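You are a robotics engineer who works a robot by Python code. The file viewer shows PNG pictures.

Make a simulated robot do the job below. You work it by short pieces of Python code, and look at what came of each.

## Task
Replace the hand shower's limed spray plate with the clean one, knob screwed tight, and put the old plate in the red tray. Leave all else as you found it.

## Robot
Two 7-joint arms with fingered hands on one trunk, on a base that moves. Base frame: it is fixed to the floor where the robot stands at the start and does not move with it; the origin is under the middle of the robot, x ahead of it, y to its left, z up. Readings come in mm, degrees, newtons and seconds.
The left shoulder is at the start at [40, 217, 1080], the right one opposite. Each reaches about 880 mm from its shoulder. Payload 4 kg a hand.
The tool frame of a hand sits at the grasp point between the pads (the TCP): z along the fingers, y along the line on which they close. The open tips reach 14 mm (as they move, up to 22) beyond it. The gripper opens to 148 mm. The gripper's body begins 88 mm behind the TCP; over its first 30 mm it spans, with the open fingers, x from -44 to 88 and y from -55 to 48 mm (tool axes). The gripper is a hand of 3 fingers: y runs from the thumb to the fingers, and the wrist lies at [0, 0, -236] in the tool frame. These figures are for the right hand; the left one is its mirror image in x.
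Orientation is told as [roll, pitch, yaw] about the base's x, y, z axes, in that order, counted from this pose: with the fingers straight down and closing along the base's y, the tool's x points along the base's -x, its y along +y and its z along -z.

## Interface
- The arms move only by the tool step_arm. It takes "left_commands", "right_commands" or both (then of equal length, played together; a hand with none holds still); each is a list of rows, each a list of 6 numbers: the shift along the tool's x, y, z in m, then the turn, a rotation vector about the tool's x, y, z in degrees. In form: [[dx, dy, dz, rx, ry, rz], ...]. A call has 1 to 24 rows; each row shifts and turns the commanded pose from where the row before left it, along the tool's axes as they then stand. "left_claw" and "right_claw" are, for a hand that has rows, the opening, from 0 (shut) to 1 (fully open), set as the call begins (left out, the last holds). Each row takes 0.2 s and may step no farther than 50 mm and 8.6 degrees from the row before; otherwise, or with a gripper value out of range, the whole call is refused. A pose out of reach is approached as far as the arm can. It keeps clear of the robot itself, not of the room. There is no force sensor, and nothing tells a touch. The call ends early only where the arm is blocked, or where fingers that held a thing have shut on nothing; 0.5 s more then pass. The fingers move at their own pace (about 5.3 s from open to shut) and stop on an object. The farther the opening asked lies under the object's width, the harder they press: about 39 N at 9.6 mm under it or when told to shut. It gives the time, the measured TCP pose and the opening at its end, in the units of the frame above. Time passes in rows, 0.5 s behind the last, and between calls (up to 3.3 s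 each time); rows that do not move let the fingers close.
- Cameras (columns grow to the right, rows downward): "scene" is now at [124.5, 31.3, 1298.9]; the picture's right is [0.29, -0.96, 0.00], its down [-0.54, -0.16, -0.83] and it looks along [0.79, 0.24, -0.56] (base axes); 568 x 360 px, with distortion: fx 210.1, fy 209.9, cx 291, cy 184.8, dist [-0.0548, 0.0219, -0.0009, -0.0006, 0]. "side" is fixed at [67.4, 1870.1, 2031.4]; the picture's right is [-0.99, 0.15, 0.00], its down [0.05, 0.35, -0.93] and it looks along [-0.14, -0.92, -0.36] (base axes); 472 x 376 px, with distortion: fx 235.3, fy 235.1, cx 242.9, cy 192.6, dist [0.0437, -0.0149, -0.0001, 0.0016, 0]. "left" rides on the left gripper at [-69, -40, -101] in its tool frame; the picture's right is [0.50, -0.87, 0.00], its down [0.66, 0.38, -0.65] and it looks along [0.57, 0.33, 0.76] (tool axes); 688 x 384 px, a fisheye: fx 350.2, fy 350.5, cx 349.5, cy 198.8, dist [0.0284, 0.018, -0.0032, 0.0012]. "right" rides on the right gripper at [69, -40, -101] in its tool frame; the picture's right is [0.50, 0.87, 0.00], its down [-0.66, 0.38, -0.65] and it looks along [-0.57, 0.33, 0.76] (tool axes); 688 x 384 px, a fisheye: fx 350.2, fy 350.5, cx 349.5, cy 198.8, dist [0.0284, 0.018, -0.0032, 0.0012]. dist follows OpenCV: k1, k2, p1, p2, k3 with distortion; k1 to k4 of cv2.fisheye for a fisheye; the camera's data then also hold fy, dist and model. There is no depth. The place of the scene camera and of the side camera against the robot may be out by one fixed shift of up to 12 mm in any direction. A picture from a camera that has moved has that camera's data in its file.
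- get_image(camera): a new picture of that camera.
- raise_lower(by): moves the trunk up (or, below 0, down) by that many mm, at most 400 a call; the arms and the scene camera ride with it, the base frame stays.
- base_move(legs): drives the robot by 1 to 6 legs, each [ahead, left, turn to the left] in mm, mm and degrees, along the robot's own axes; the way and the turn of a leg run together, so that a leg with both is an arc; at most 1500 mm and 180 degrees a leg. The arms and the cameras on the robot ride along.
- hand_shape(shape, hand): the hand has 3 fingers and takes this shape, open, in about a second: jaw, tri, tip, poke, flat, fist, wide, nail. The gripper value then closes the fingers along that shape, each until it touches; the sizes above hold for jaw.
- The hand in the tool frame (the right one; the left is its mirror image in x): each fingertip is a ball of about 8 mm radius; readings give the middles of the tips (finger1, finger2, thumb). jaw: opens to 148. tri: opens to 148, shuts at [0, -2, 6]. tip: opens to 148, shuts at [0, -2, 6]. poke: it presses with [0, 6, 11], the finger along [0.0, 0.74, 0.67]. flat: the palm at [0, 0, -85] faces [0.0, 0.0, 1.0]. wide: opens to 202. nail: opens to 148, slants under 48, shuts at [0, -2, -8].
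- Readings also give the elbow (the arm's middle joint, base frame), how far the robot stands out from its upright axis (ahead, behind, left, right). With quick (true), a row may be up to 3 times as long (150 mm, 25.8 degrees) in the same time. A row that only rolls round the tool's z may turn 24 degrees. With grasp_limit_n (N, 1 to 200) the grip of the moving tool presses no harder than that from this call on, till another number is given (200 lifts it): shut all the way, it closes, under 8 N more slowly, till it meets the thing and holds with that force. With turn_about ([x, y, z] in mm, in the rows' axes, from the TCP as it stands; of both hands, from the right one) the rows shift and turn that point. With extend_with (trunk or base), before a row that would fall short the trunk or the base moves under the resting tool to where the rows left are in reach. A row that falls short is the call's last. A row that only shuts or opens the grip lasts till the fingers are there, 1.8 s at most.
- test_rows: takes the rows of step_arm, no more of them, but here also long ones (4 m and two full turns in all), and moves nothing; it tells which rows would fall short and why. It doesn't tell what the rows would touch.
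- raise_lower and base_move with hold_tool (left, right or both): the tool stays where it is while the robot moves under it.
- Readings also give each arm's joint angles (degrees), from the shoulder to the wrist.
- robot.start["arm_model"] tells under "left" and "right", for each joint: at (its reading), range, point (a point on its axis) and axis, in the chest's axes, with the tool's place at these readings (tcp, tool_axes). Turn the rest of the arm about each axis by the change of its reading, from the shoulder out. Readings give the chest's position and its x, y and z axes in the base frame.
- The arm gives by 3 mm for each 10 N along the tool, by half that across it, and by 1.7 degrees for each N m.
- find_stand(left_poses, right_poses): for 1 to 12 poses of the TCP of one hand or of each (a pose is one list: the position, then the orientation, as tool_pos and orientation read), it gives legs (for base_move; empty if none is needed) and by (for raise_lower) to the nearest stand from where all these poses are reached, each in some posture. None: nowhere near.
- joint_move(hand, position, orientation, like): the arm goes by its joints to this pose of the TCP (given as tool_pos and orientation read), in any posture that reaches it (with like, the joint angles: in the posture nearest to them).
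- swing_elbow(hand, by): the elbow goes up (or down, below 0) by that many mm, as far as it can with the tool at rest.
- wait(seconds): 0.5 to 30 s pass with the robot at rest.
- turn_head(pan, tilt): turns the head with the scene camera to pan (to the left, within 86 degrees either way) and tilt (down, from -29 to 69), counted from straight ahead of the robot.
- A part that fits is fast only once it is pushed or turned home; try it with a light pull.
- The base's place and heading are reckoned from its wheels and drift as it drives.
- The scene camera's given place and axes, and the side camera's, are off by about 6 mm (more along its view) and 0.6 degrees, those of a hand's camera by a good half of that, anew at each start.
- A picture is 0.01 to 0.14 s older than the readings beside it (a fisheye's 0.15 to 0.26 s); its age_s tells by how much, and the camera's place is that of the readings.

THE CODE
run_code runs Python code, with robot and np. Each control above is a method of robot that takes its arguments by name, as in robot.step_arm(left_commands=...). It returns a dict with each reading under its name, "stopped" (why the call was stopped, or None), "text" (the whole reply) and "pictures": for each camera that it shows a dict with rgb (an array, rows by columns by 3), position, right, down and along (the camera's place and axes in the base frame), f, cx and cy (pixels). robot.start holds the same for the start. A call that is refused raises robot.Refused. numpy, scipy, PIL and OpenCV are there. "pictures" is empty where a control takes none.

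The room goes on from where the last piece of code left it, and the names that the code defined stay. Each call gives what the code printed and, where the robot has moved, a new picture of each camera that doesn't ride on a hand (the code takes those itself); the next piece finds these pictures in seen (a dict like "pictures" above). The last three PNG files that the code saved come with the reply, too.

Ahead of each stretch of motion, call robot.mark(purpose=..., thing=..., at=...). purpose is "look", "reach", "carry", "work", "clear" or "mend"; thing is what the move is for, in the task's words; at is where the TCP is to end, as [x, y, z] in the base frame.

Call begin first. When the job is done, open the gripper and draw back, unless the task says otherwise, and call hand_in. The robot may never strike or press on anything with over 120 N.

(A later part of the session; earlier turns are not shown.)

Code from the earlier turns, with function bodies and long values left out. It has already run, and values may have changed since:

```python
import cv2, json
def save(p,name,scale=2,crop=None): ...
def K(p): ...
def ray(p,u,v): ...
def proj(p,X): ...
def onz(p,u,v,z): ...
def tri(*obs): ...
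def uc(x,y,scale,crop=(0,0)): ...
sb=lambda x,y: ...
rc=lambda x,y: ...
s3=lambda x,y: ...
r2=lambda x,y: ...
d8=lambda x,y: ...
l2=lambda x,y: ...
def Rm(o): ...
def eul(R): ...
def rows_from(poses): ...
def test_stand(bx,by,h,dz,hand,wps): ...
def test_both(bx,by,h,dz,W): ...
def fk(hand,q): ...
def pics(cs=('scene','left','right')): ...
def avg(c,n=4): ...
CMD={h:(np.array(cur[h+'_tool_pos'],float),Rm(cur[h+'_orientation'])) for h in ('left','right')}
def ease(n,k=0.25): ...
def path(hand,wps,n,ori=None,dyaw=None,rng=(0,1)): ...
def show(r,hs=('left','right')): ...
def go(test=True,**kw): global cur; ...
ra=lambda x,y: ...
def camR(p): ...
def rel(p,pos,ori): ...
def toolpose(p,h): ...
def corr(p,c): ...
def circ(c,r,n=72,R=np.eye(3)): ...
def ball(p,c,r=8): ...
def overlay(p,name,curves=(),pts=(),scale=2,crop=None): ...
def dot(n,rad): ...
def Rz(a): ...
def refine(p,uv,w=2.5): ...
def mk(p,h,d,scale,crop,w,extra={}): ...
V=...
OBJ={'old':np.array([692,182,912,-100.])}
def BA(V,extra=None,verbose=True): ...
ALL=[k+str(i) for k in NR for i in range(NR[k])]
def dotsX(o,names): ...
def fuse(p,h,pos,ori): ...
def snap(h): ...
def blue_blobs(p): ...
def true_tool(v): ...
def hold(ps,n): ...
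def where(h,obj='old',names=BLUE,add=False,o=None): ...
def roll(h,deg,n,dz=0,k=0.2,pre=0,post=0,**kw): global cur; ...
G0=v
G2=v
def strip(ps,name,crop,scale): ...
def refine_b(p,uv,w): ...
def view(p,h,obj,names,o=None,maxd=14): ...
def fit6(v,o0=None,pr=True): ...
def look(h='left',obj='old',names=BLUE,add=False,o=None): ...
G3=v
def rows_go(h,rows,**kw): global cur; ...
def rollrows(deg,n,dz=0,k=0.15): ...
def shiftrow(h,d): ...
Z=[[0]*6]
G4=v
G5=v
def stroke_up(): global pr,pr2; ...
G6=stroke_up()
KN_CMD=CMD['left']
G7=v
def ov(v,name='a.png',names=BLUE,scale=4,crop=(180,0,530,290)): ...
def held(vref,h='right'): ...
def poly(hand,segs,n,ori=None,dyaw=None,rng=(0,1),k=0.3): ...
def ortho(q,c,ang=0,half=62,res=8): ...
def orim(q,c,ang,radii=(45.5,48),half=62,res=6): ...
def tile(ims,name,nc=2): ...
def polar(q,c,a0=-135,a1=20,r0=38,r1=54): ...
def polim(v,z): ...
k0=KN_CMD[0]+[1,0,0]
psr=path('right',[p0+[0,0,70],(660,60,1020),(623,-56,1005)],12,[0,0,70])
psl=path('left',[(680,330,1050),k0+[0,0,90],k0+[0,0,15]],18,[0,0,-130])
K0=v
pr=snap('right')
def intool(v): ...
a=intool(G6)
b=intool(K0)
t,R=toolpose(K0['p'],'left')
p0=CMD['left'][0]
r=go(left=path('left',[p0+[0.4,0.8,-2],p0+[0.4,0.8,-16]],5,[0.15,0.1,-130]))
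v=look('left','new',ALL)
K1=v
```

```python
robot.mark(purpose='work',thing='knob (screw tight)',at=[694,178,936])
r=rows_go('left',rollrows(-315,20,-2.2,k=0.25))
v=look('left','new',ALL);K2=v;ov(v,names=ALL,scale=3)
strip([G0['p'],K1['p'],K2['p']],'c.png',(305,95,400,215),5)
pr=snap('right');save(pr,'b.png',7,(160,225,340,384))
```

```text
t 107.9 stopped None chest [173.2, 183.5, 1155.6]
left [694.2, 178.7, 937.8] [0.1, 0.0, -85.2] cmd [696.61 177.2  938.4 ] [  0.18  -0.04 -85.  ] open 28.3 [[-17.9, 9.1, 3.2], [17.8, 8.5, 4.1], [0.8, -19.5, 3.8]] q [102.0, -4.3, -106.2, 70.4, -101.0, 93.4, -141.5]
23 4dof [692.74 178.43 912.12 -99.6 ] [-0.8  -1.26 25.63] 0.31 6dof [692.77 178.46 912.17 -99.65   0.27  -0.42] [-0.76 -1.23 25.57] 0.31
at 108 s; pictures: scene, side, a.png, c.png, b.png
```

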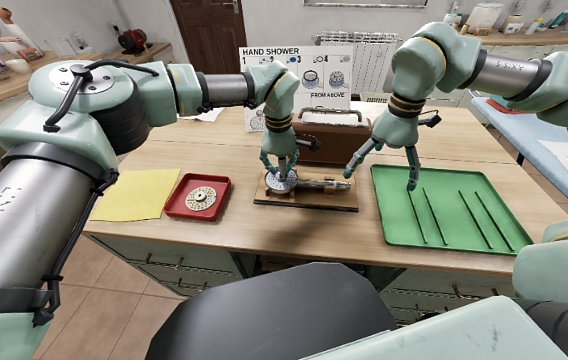

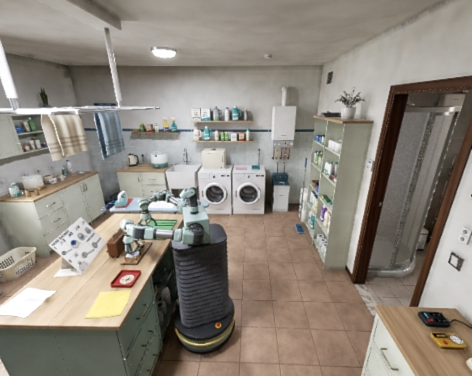

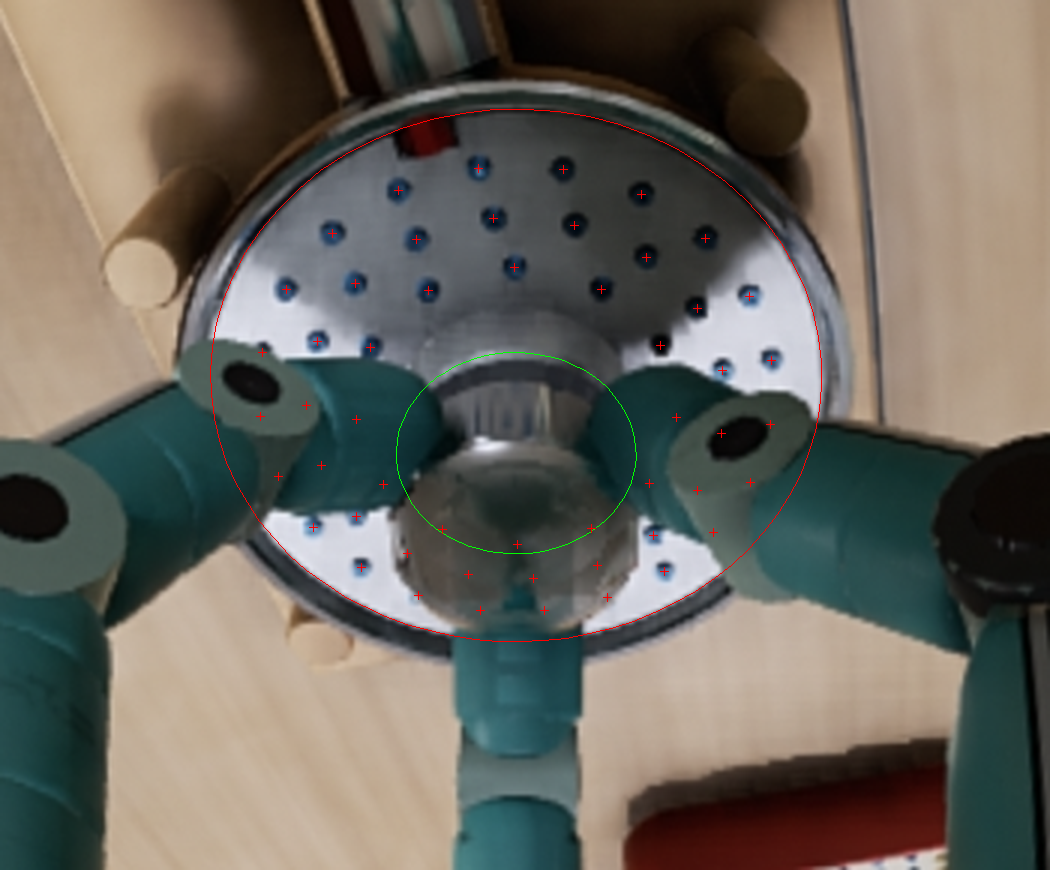

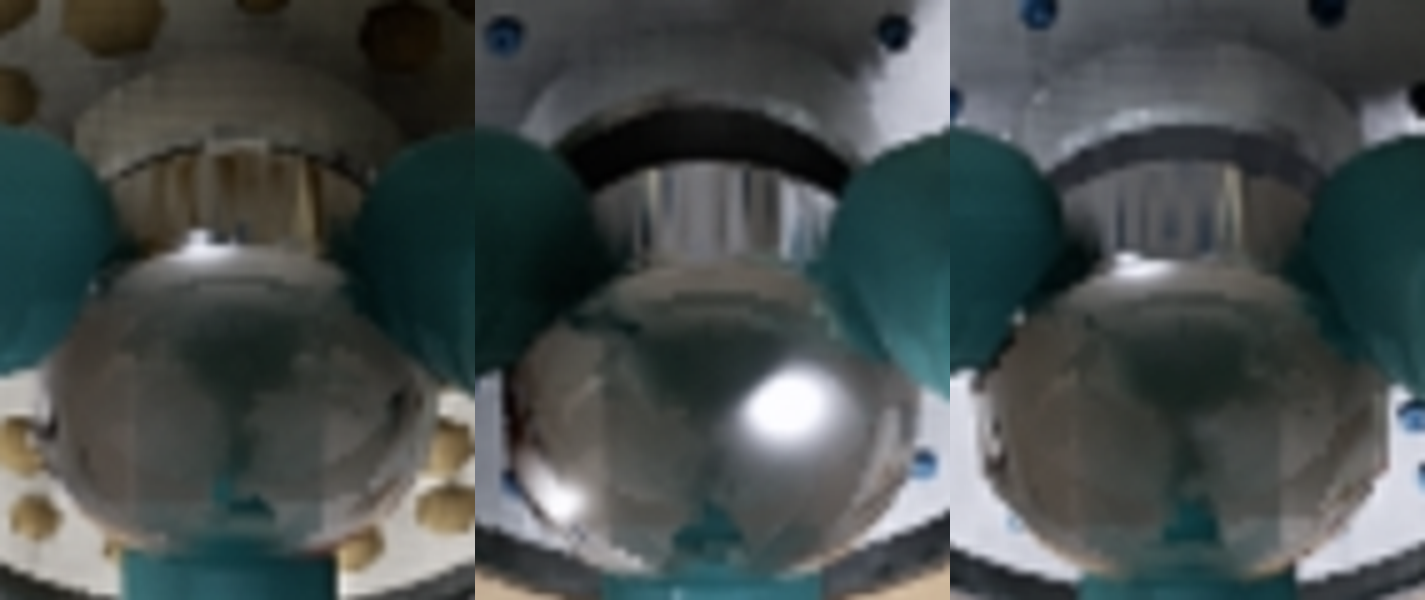

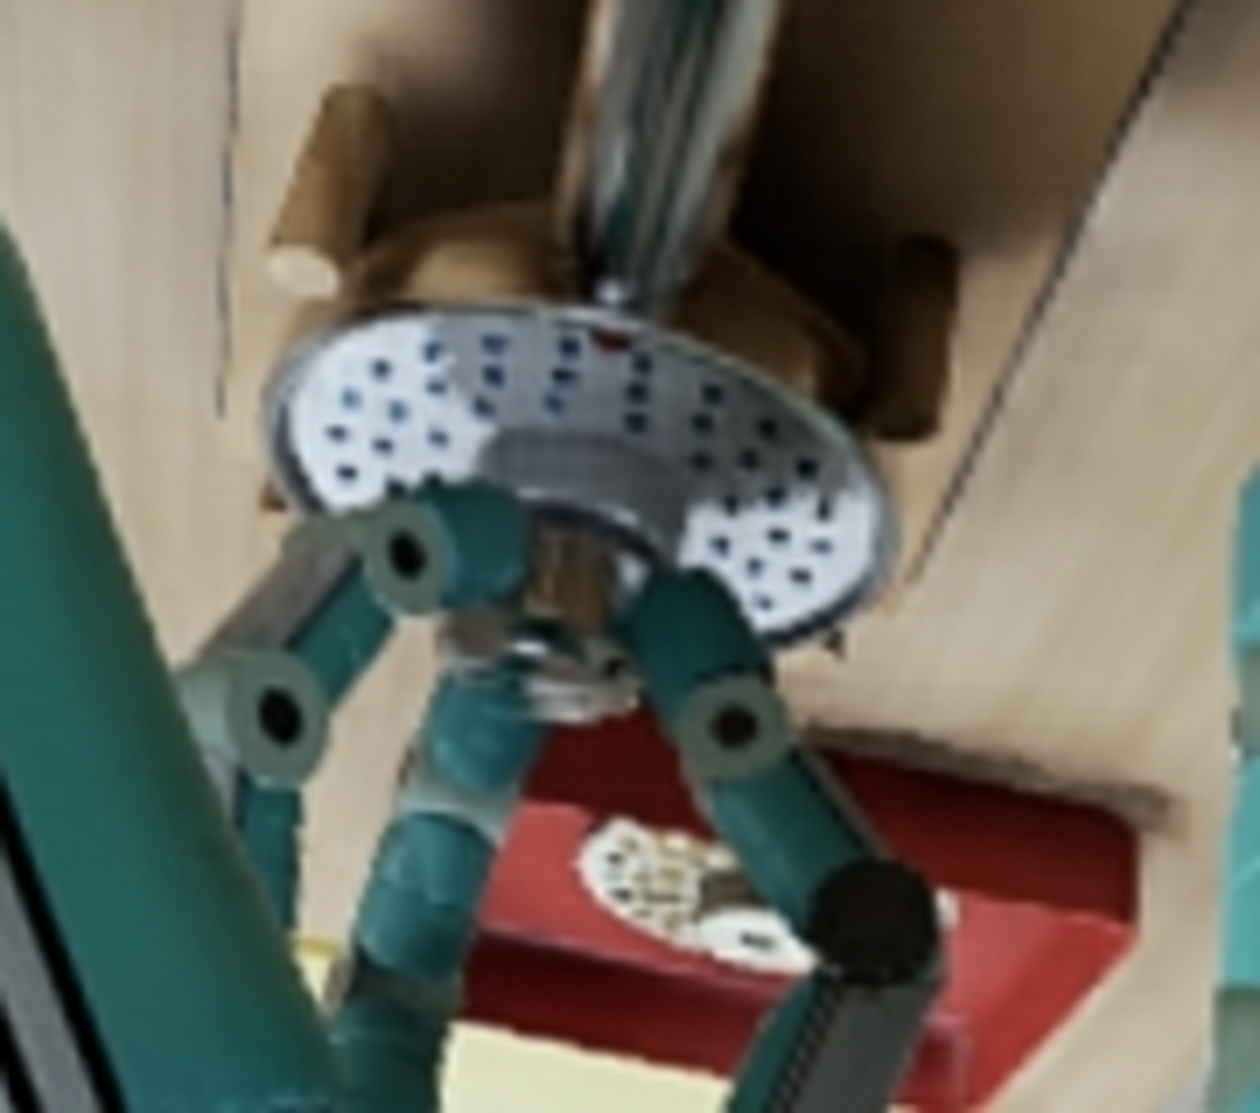

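```python
r=rows_go('left',shiftrow('left',[-0.8,0,0])+Z*2+rollrows(315,17),left_claw=42/148)
v=look('left','new',ALL);K3=v;ov(v,names=ALL,scale=3)
pr2=snap('right');strip([pr,pr2],'b.png',(190,245,310,345),6)
strip([V[9]['p'],V[8]['p'],K3['p']],'c.png',(305,95,400,215),5)
```

```text
t 113.4 stopped None chest [172.5, 182.7, 1156.9]
left [691.4, 177.8, 937.3] [-0.2, 0.1, -130.2] cmd [695.81 177.2  938.4 ] [   0.15    0.1  -130.  ] open 41.8 [[-25.4, 14.6, 5.9], [24.6, 13.7, 6.8], [1.1, -28.7, 5.7]] q [86.3, -3.6, -80.1, 70.3, -139.0, 121.7, 161.7]
27 4dof [691.59 177.96 913.05 -98.86] [-0.33  0.01 24.27] 0.24 6dof [691.68 177.99 912.9  -98.95  -0.4   -0.39] [-0.25  0.05 24.41] 0.19
at 113 s; pictures: scene, side, a.png, b.png, c.png
```

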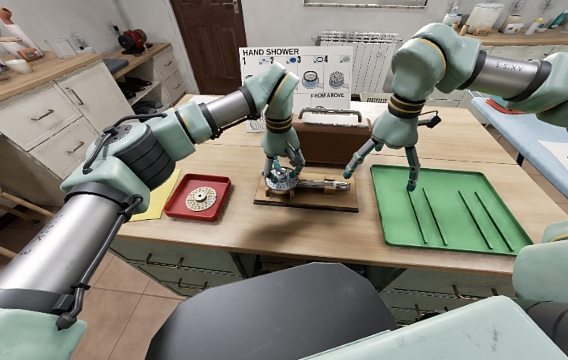

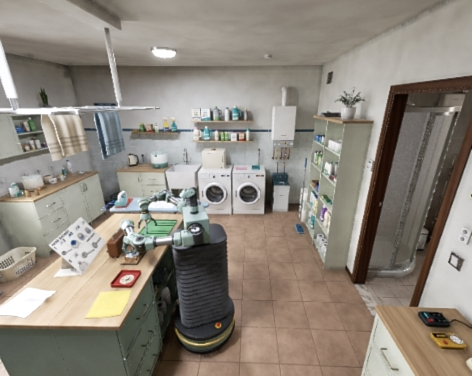

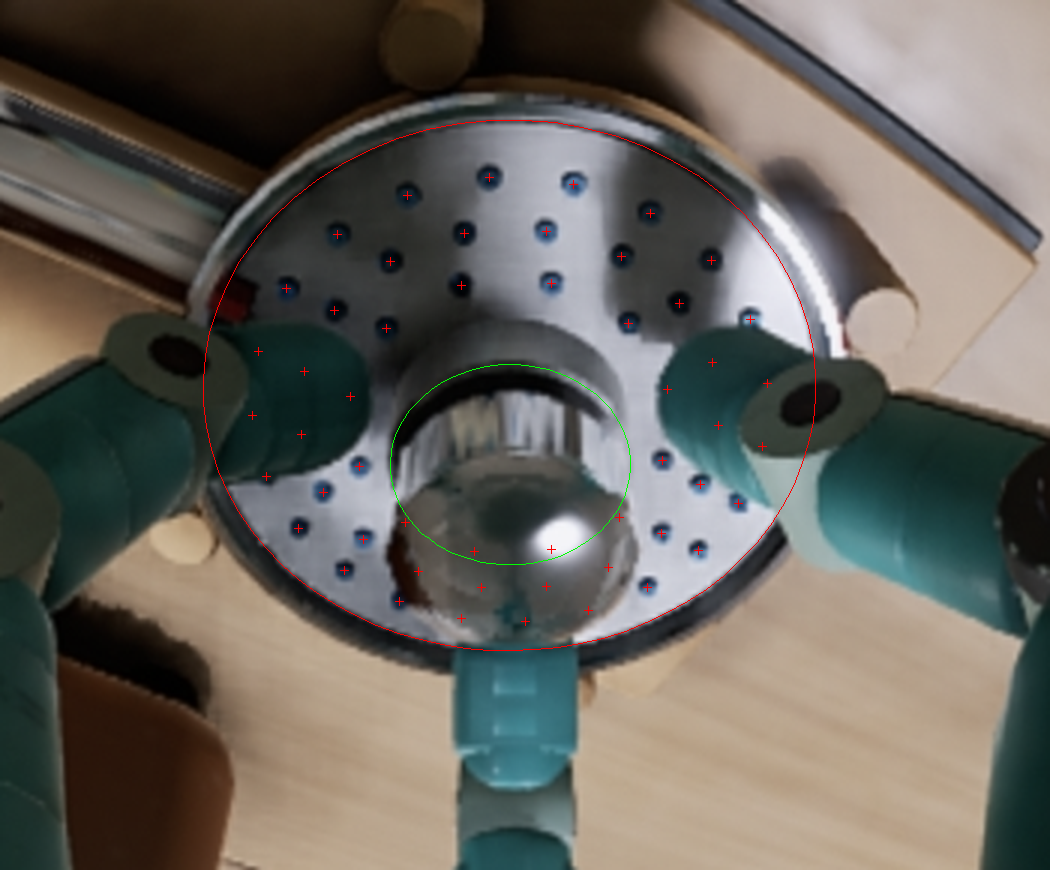

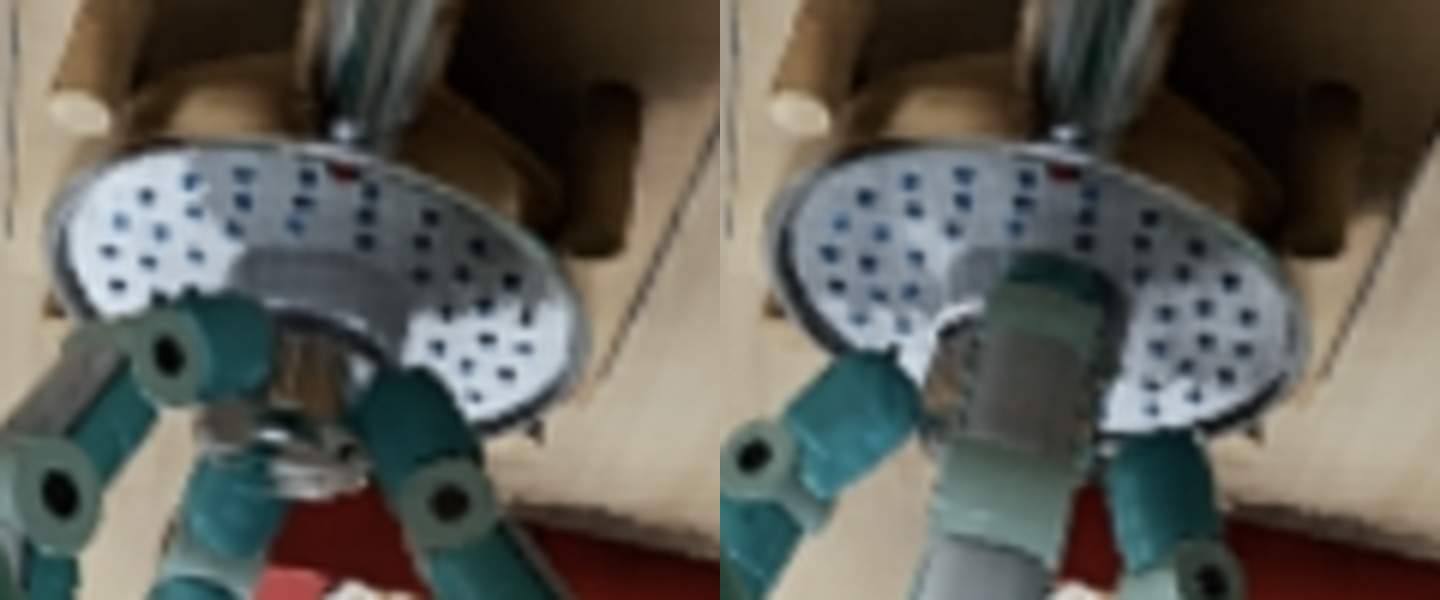

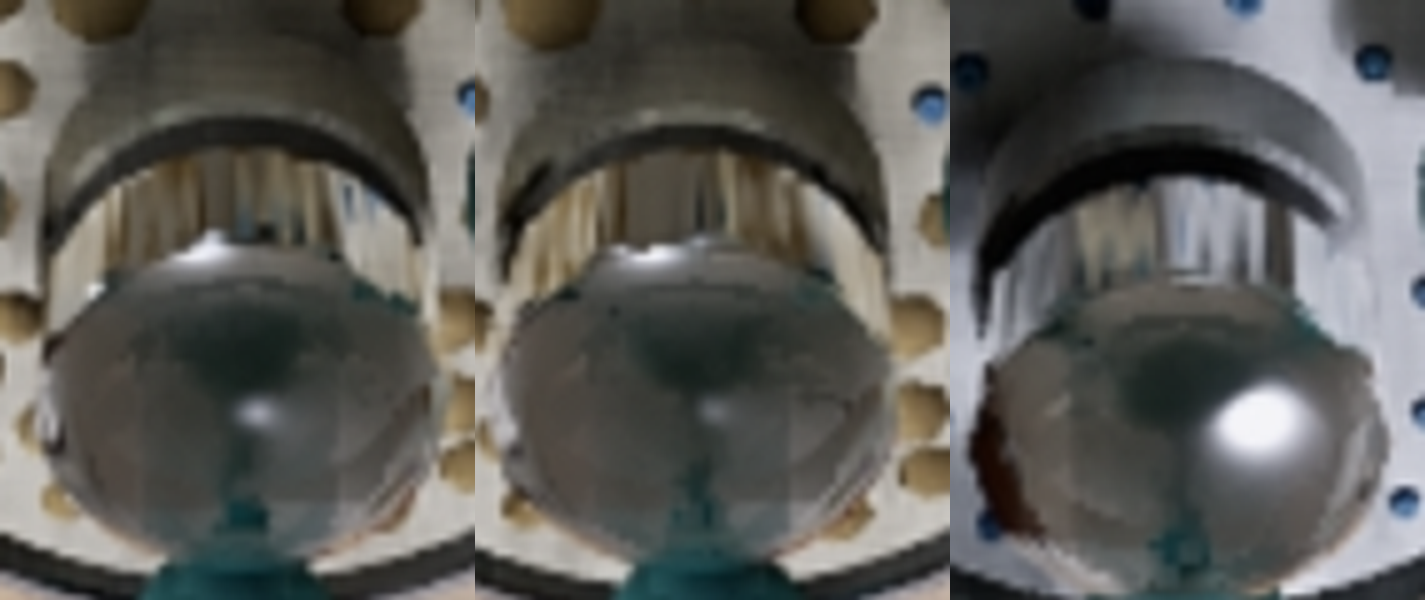

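```python
r=rows_go('left',shiftrow('left',[0.5,0,2.5])+Z*2+rollrows(-315,17,-2.8),left_claw=16/148)
v=look('left','new',ALL);K4=v;ov(v,names=ALL,scale=3)
pr2=snap('right');strip([pr,pr2],'b.png',(190,245,310,345),6)
strip([G0['p'],K2['p'],K4['p']],'c.png',(305,95,400,215),5)
```

```text
t 118.1 stopped None chest [173.7, 183.2, 1156.3]
left [693.8, 178.0, 936.1] [0.3, 0.2, -85.5] cmd [696.32 177.2  938.1 ] [  0.18  -0.04 -85.  ] open 29.3 [[-17.6, 9.3, 4.8], [17.2, 10.1, 4.6], [0.5, -19.3, 4.4]] q [102.2, -4.5, -107.1, 70.6, -100.2, 92.5, -141.1]
24 4dof [ 691.99  178.04  912.7  -100.  ] [-0.83 -1.03 23.14] 0.5 6dof [ 692.04  178.16  912.62 -100.13    0.23   -1.04] [-0.71 -0.97 23.22] 0.33
at 118 s; pictures: scene, side, a.png, b.png, c.png
```

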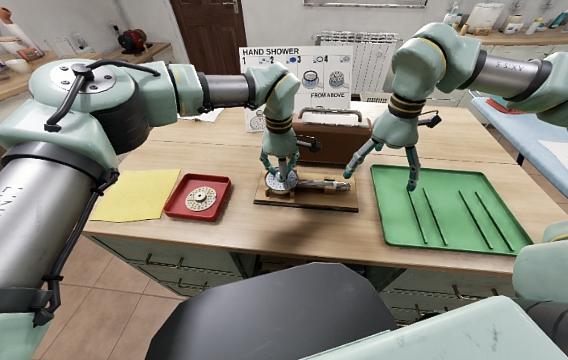

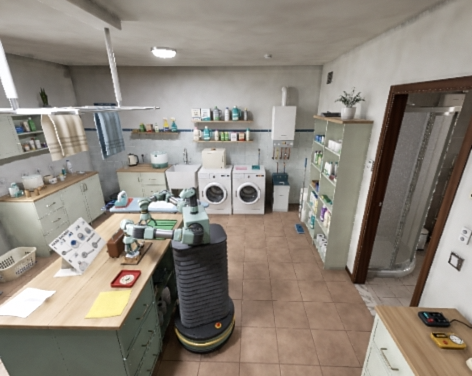

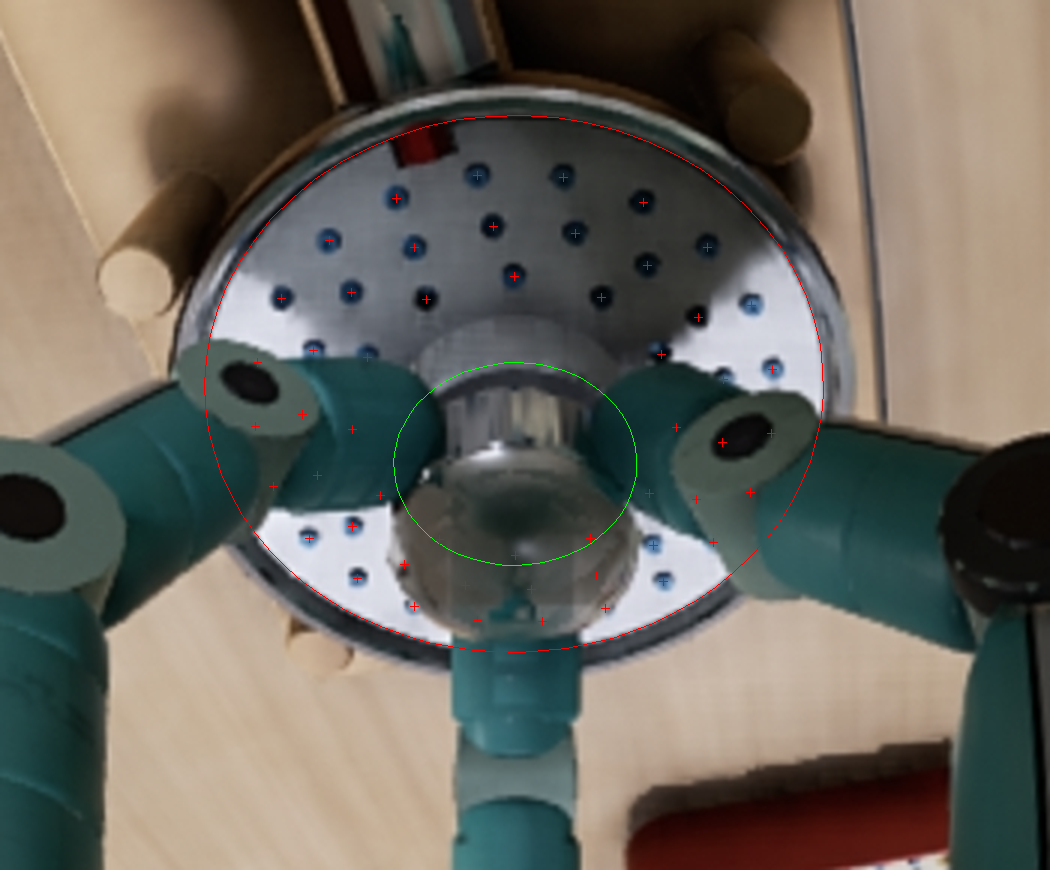

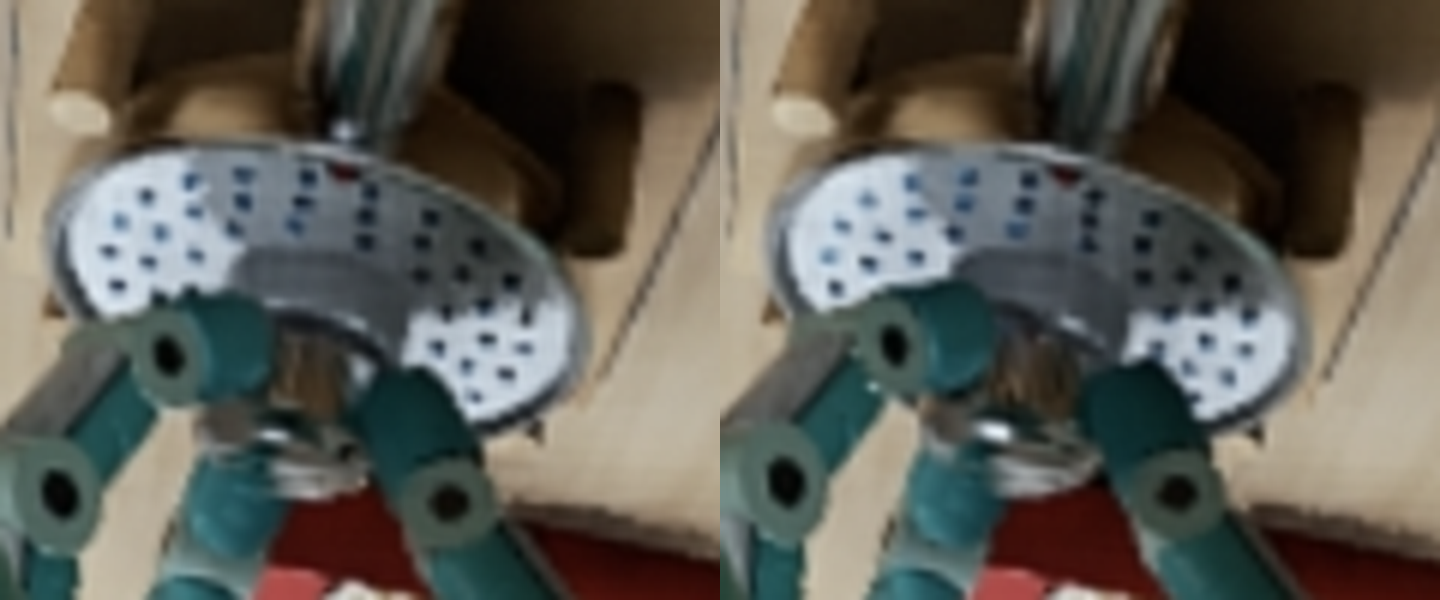

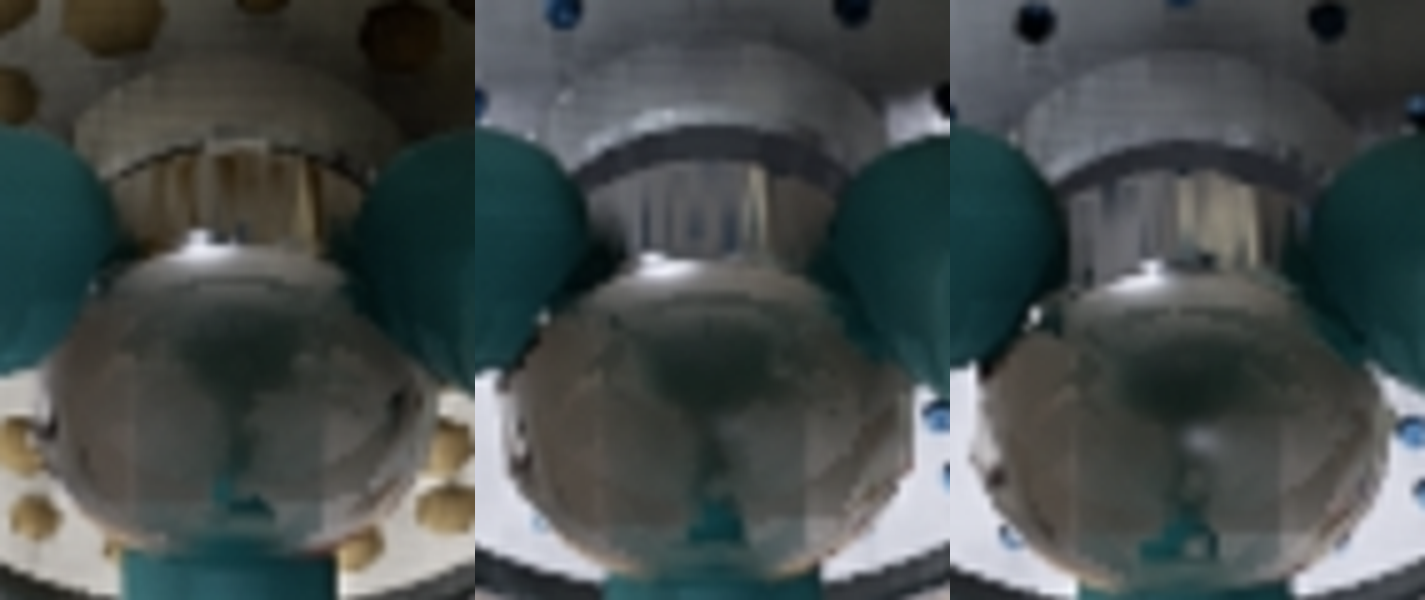

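```python
def wind(d):
    r=rows_go('left',Z*2+shiftrow('left',d)+rollrows(315,17),left_claw=42/148)
    v=look('left','new',ALL);t,R=toolpose(v['p'],'left');e=v['fit'][:3]-t;print('plate-tool',e)
    assert r['stopped'] is None and np.hypot(*e[:2])<2.5
    return v,e
K5,e=wind([1.0,0,2.0])
r=rows_go('left',Z*2+rollrows(-315,17,-2.0),left_claw=16/148)
v=look('left','new',ALL);K6=v;ov(v,names=ALL,scale=3)
strip([V[7]['p'],V[8]['p'],K5['p']],'b.png',(305,95,400,215),5)
strip([G0['p'],K4['p'],K6['p']],'c.png',(305,95,400,215),5)
```

```text
t 123.5 stopped None chest [173.0, 182.2, 1157.2]
left [693.4, 177.8, 937.1] [-0.1, -0.2, -130.4] cmd [697.32 177.2  940.1 ] [   0.15    0.1  -130.  ] open 44.0 [[-25.0, 13.6, 6.2], [25.2, 13.5, 5.1], [0.7, -29.0, 5.0]] q [87.0, -3.7, -80.8, 69.6, -137.4, 120.6, 161.6]
26 4dof [691.85 179.48 911.84 -98.49] [-0.   -2.32 25.82] 0.25 6dof [691.96 179.52 911.63 -98.56  -0.21  -0.41] [ 0.1  -2.26 26.03] 0.21
plate-tool [ -1.73   1.5  -26.03]
t 128.6 stopped None chest [173.5, 182.0, 1157.3]
left [694.5, 178.8, 935.2] [0.2, 0.0, -85.0] cmd [697.32 177.2  938.1 ] [  0.18  -0.04 -85.  ] open 29.7 [[-16.4, 8.7, 5.9], [18.1, 9.0, 5.0], [-0.5, -19.9, 4.8]] q [102.4, -4.6, -107.3, 70.1, -99.5, 92.3, -141.2]
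24 4dof [692.32 178.6  912.38 -99.57] [-0.28 -2.26 23.38] 0.46 6dof [692.39 178.71 912.31 -99.77   0.2   -1.28] [-0.17 -2.18 23.45] 0.27
at 129 s; pictures: scene, side, a.png, b.png, c.png
```

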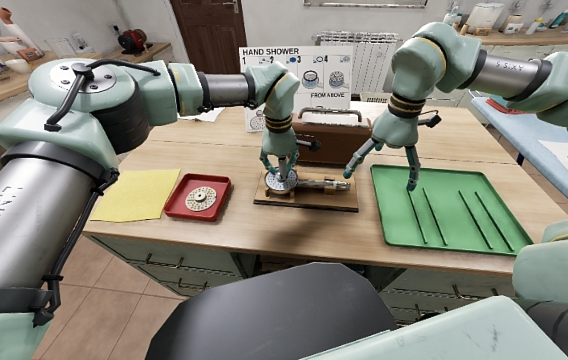

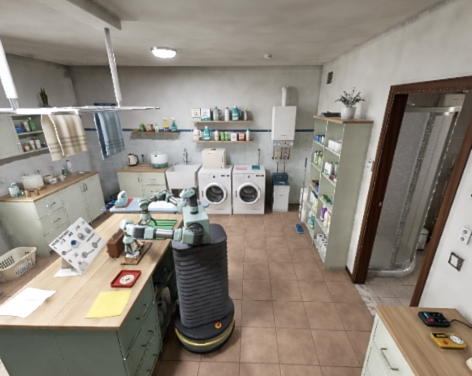

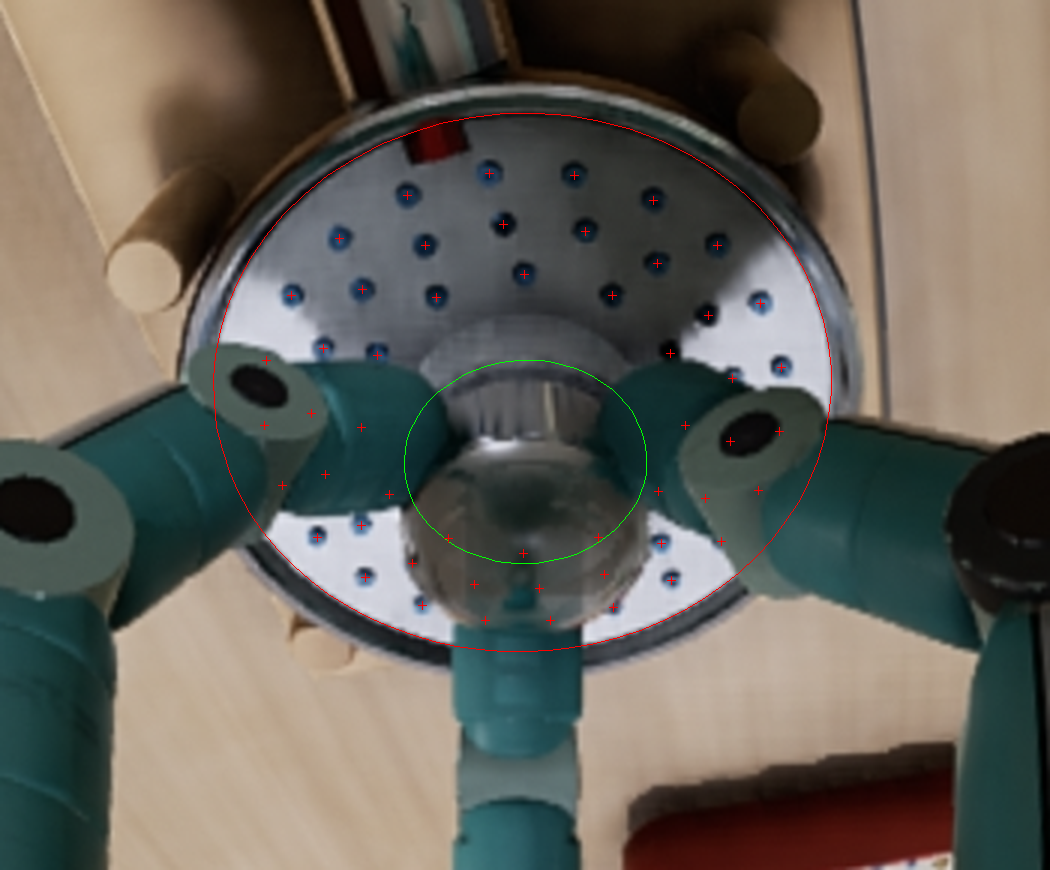

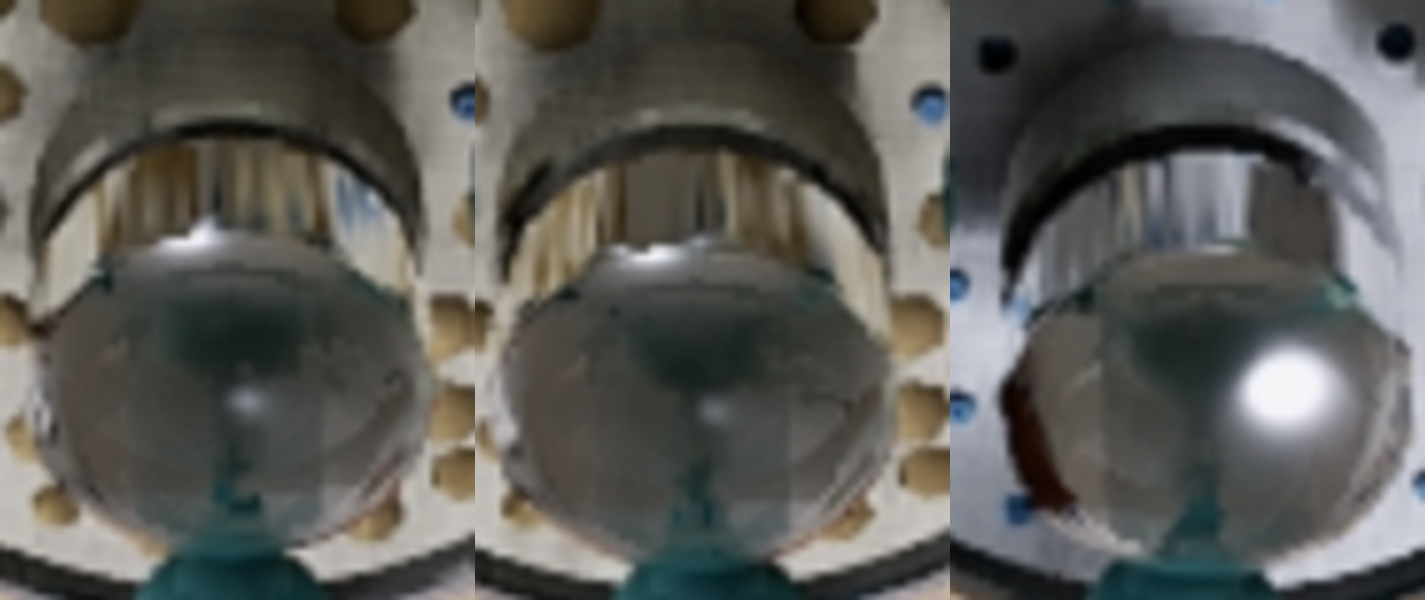

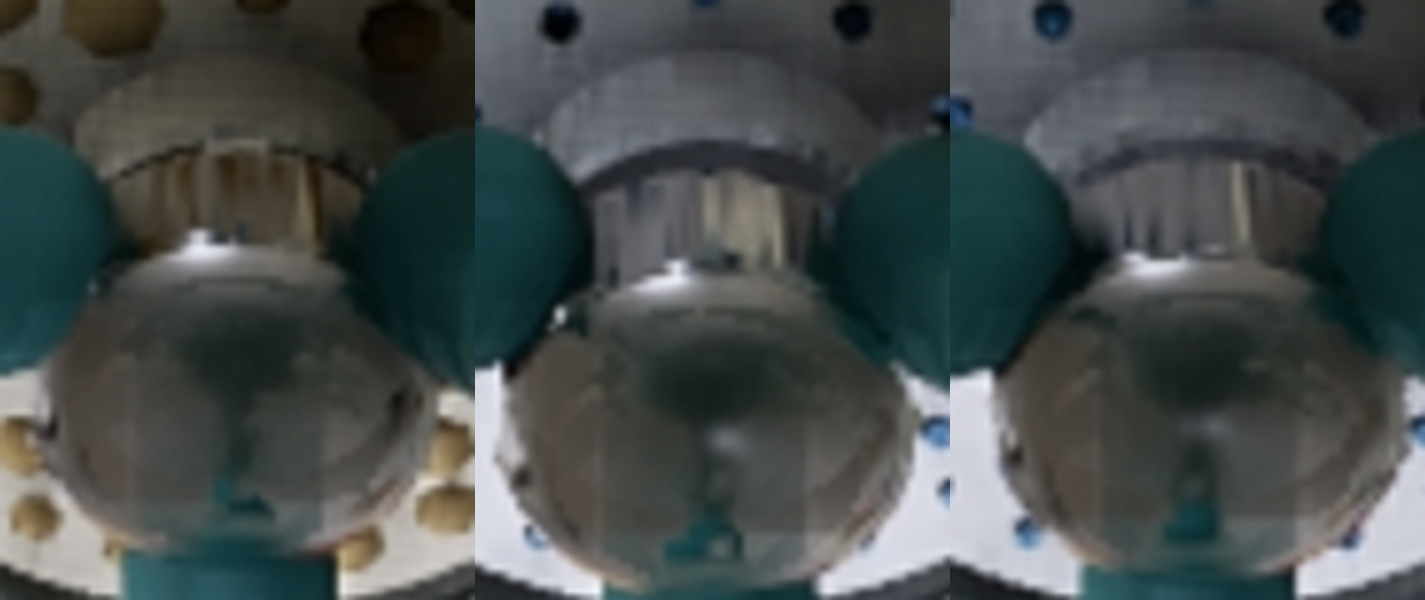

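```python
K7,e=wind([-0.9,0.6,1.6])
r=rows_go('left',Z*2+rollrows(-315,17,-1.3),left_claw=16/148)
v=look('left','new',ALL);K8=v;ov(v,names=ALL,scale=3)
strip([V[6]['p'],V[7]['p'],K7['p']],'b.png',(305,95,400,215),5)
strip([G0['p'],K6['p'],K8['p']],'c.png',(305,95,400,215),5)
```

```text
t 134.1 stopped None chest [175.1, 183.8, 1153.3]
left [693.1, 179.5, 938.5] [-0.1, -0.2, -130.3] cmd [696.42 177.8  939.7 ] [   0.15    0.1  -130.  ] open 41.1 [[-25.4, 15.5, 6.4], [23.9, 13.7, 6.1], [0.6, -28.8, 5.8]] q [87.6, -3.2, -81.3, 70.5, -136.4, 120.4, 162.2]
28 4dof [692.84 179.35 912.21 -98.75] [-0.63  0.4  26.33] 0.34 6dof [692.89 179.36 912.11 -98.81  -0.27  -0.24] [-0.59  0.43 26.43] 0.33
plate-tool [ -0.13  -0.77 -26.43]
t 138.9 stopped None chest [173.6, 183.6, 1157.3]
left [692.3, 179.4, 936.6] [0.2, 0.0, -85.3] cmd [696.43 177.8  938.4 ] [  0.18  -0.04 -85.  ] open 27.4 [[-17.2, 9.1, 5.0], [19.2, 8.9, 4.5], [0.0, -19.0, 4.2]] q [102.0, -4.4, -106.7, 70.6, -100.6, 92.8, -141.1]
25 4dof [691.48 178.72 912.78 -99.99] [-0.93 -1.1  23.37] 0.37 6dof [ 691.52  178.8   912.76 -100.11    0.18   -0.95] [-0.86 -1.05 23.39] 0.24
at 139 s; pictures: scene, side, a.png, b.png, c.png
```

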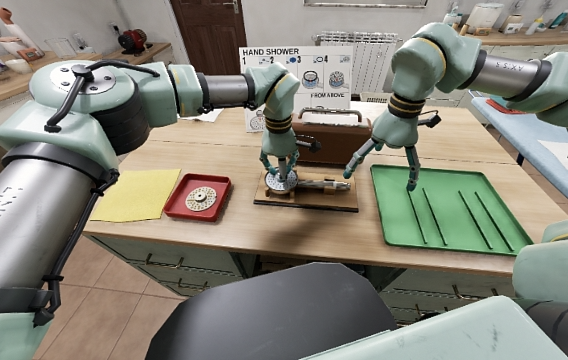

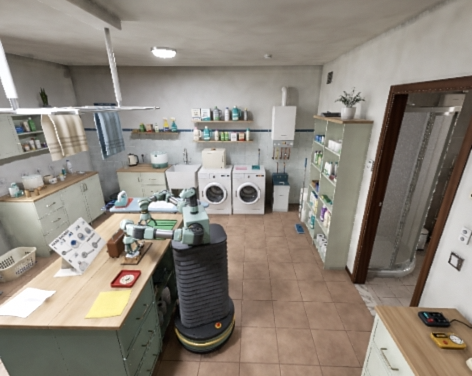

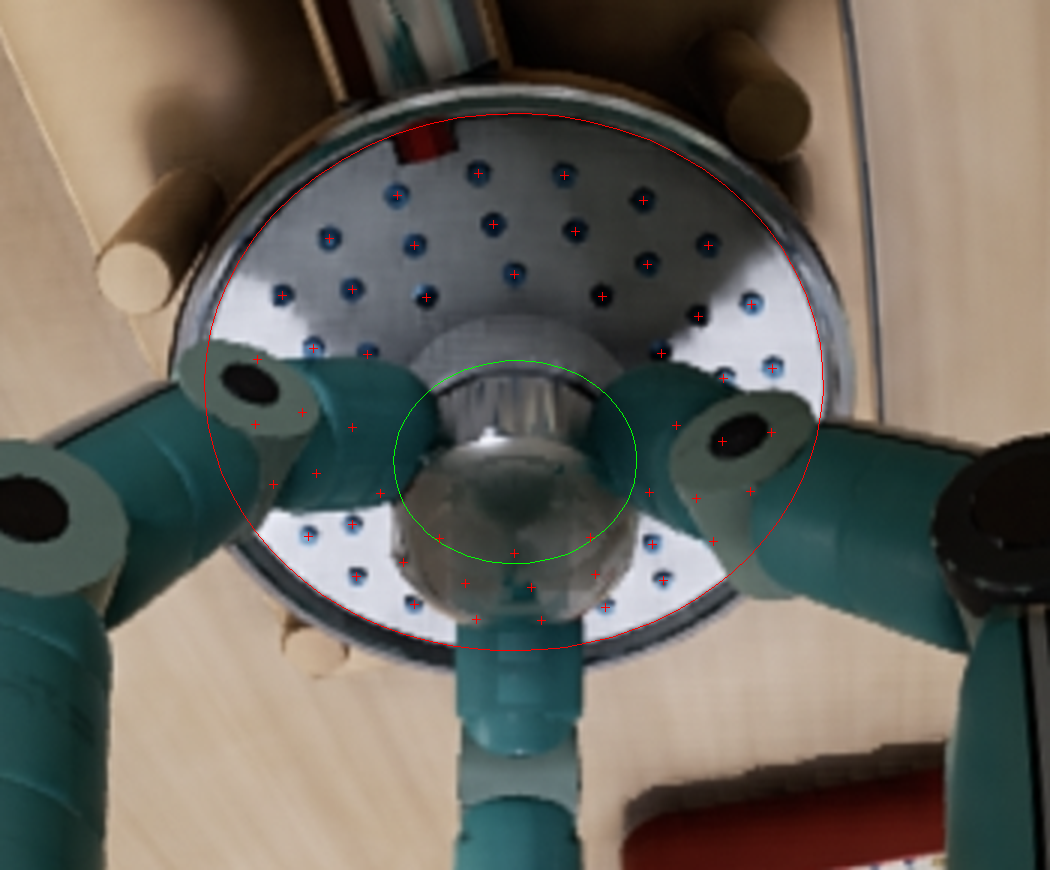

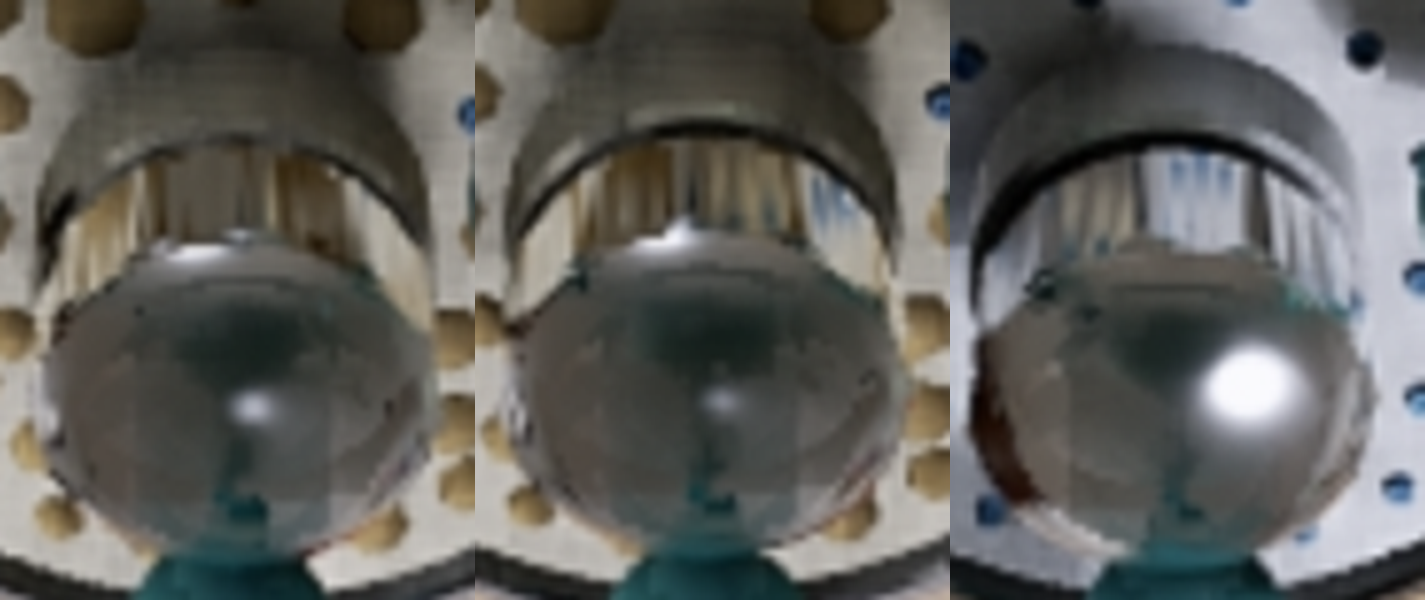

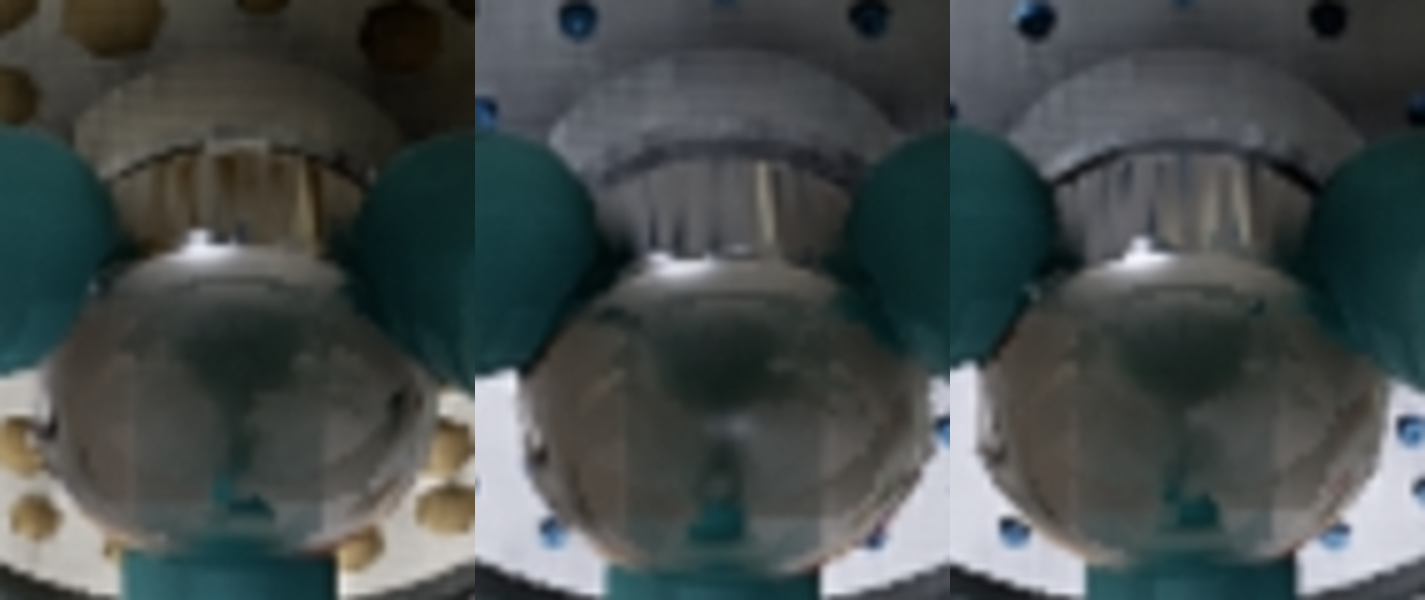

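```python
K9,e=wind([0.2,-0.3,0.5])
prA=snap('right')
r=rows_go('left',Z*2+rollrows(-190,12,-0.8,k=0.25),left_claw=16/148,grasp_limit_n=200)
v=look('left','new',ALL);K10=v;ov(v,names=ALL,scale=3)
pr=snap('right')
def shifts(a,b):
    out=[]
    for nm,(x0,y0,x1,y1) in dict(board_far=(200,40,260,80),board_near=(350,85,400,130),handle_end=(265,112,320,160)).items():
        A=cv2.cvtColor(a['rgb'],cv2.COLOR_RGB2GRAY).astype(np.float32)[y0:y1,x0:x1];B=cv2.cvtColor(b['rgb'],cv2.COLOR_RGB2GRAY).astype(np.float32)[y0:y1,x0:x1]
        try: _,W=cv2.findTransformECC(A,B,np.eye(2,3,dtype=np.float32),cv2.MOTION_TRANSLATION);out.append((nm,W[:,2]))
        except Exception as ex: out.append((nm,None))
    print(out)
shifts(prA,pr)
strip([prA,pr],'b.png',(170,35,410,345),3)
strip([G0['p'],K9['p'],K10['p']],'c.png',(305,95,400,215),5)
```

```text
t 144.4 stopped None chest [173.4, 183.6, 1157.4]
left [692.4, 177.7, 935.7] [-0.1, -0.3, -130.2] cmd [696.63 177.5  938.9 ] [   0.15    0.1  -130.  ] open 42.2 [[-25.3, 13.5, 5.8], [25.1, 14.9, 5.9], [-0.6, -29.4, 5.9]] q [87.2, -3.4, -81.5, 70.2, -136.5, 119.9, 162.5]
28 4dof [691.46 178.78 911.66 -98.66] [-0.23 -0.7  24.94] 0.29 6dof [691.54 178.81 911.51 -98.72  -0.23  -0.34] [-0.16 -0.66 25.09] 0.28
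plate-tool [ -0.7    0.27 -25.09]
t 148.2 stopped None chest [174.5, 183.1, 1157.8]
left [693.5, 178.6, 935.8] [-0.2, -0.1, 39.7] cmd [696.63 177.5  938.1 ] [-0.13 -0.12 40.  ] open 30.2 [[-16.5, 8.5, 4.2], [17.5, 9.8, 4.5], [0.3, -19.2, 3.9]] q [98.2, -3.4, -100.6, 70.6, -109.0, 98.6, -17.5]
25 4dof [ 694.62  178.52  913.69 -100.29] [-0.   -0.78 22.43] 0.47 6dof [ 694.9   178.58  913.85 -100.3     0.28   -1.33] [-0.26 -0.92 22.28] 0.15
[('board_far', array([0.18, 0.3 ], dtype=float32)), ('board_near', array([0.15, 0.3 ], dtype=float32)), ('handle_end', array([0.84, 0.01], dtype=float32))]
at 148 s; pictures: scene, side, a.png, b.png, c.png
```

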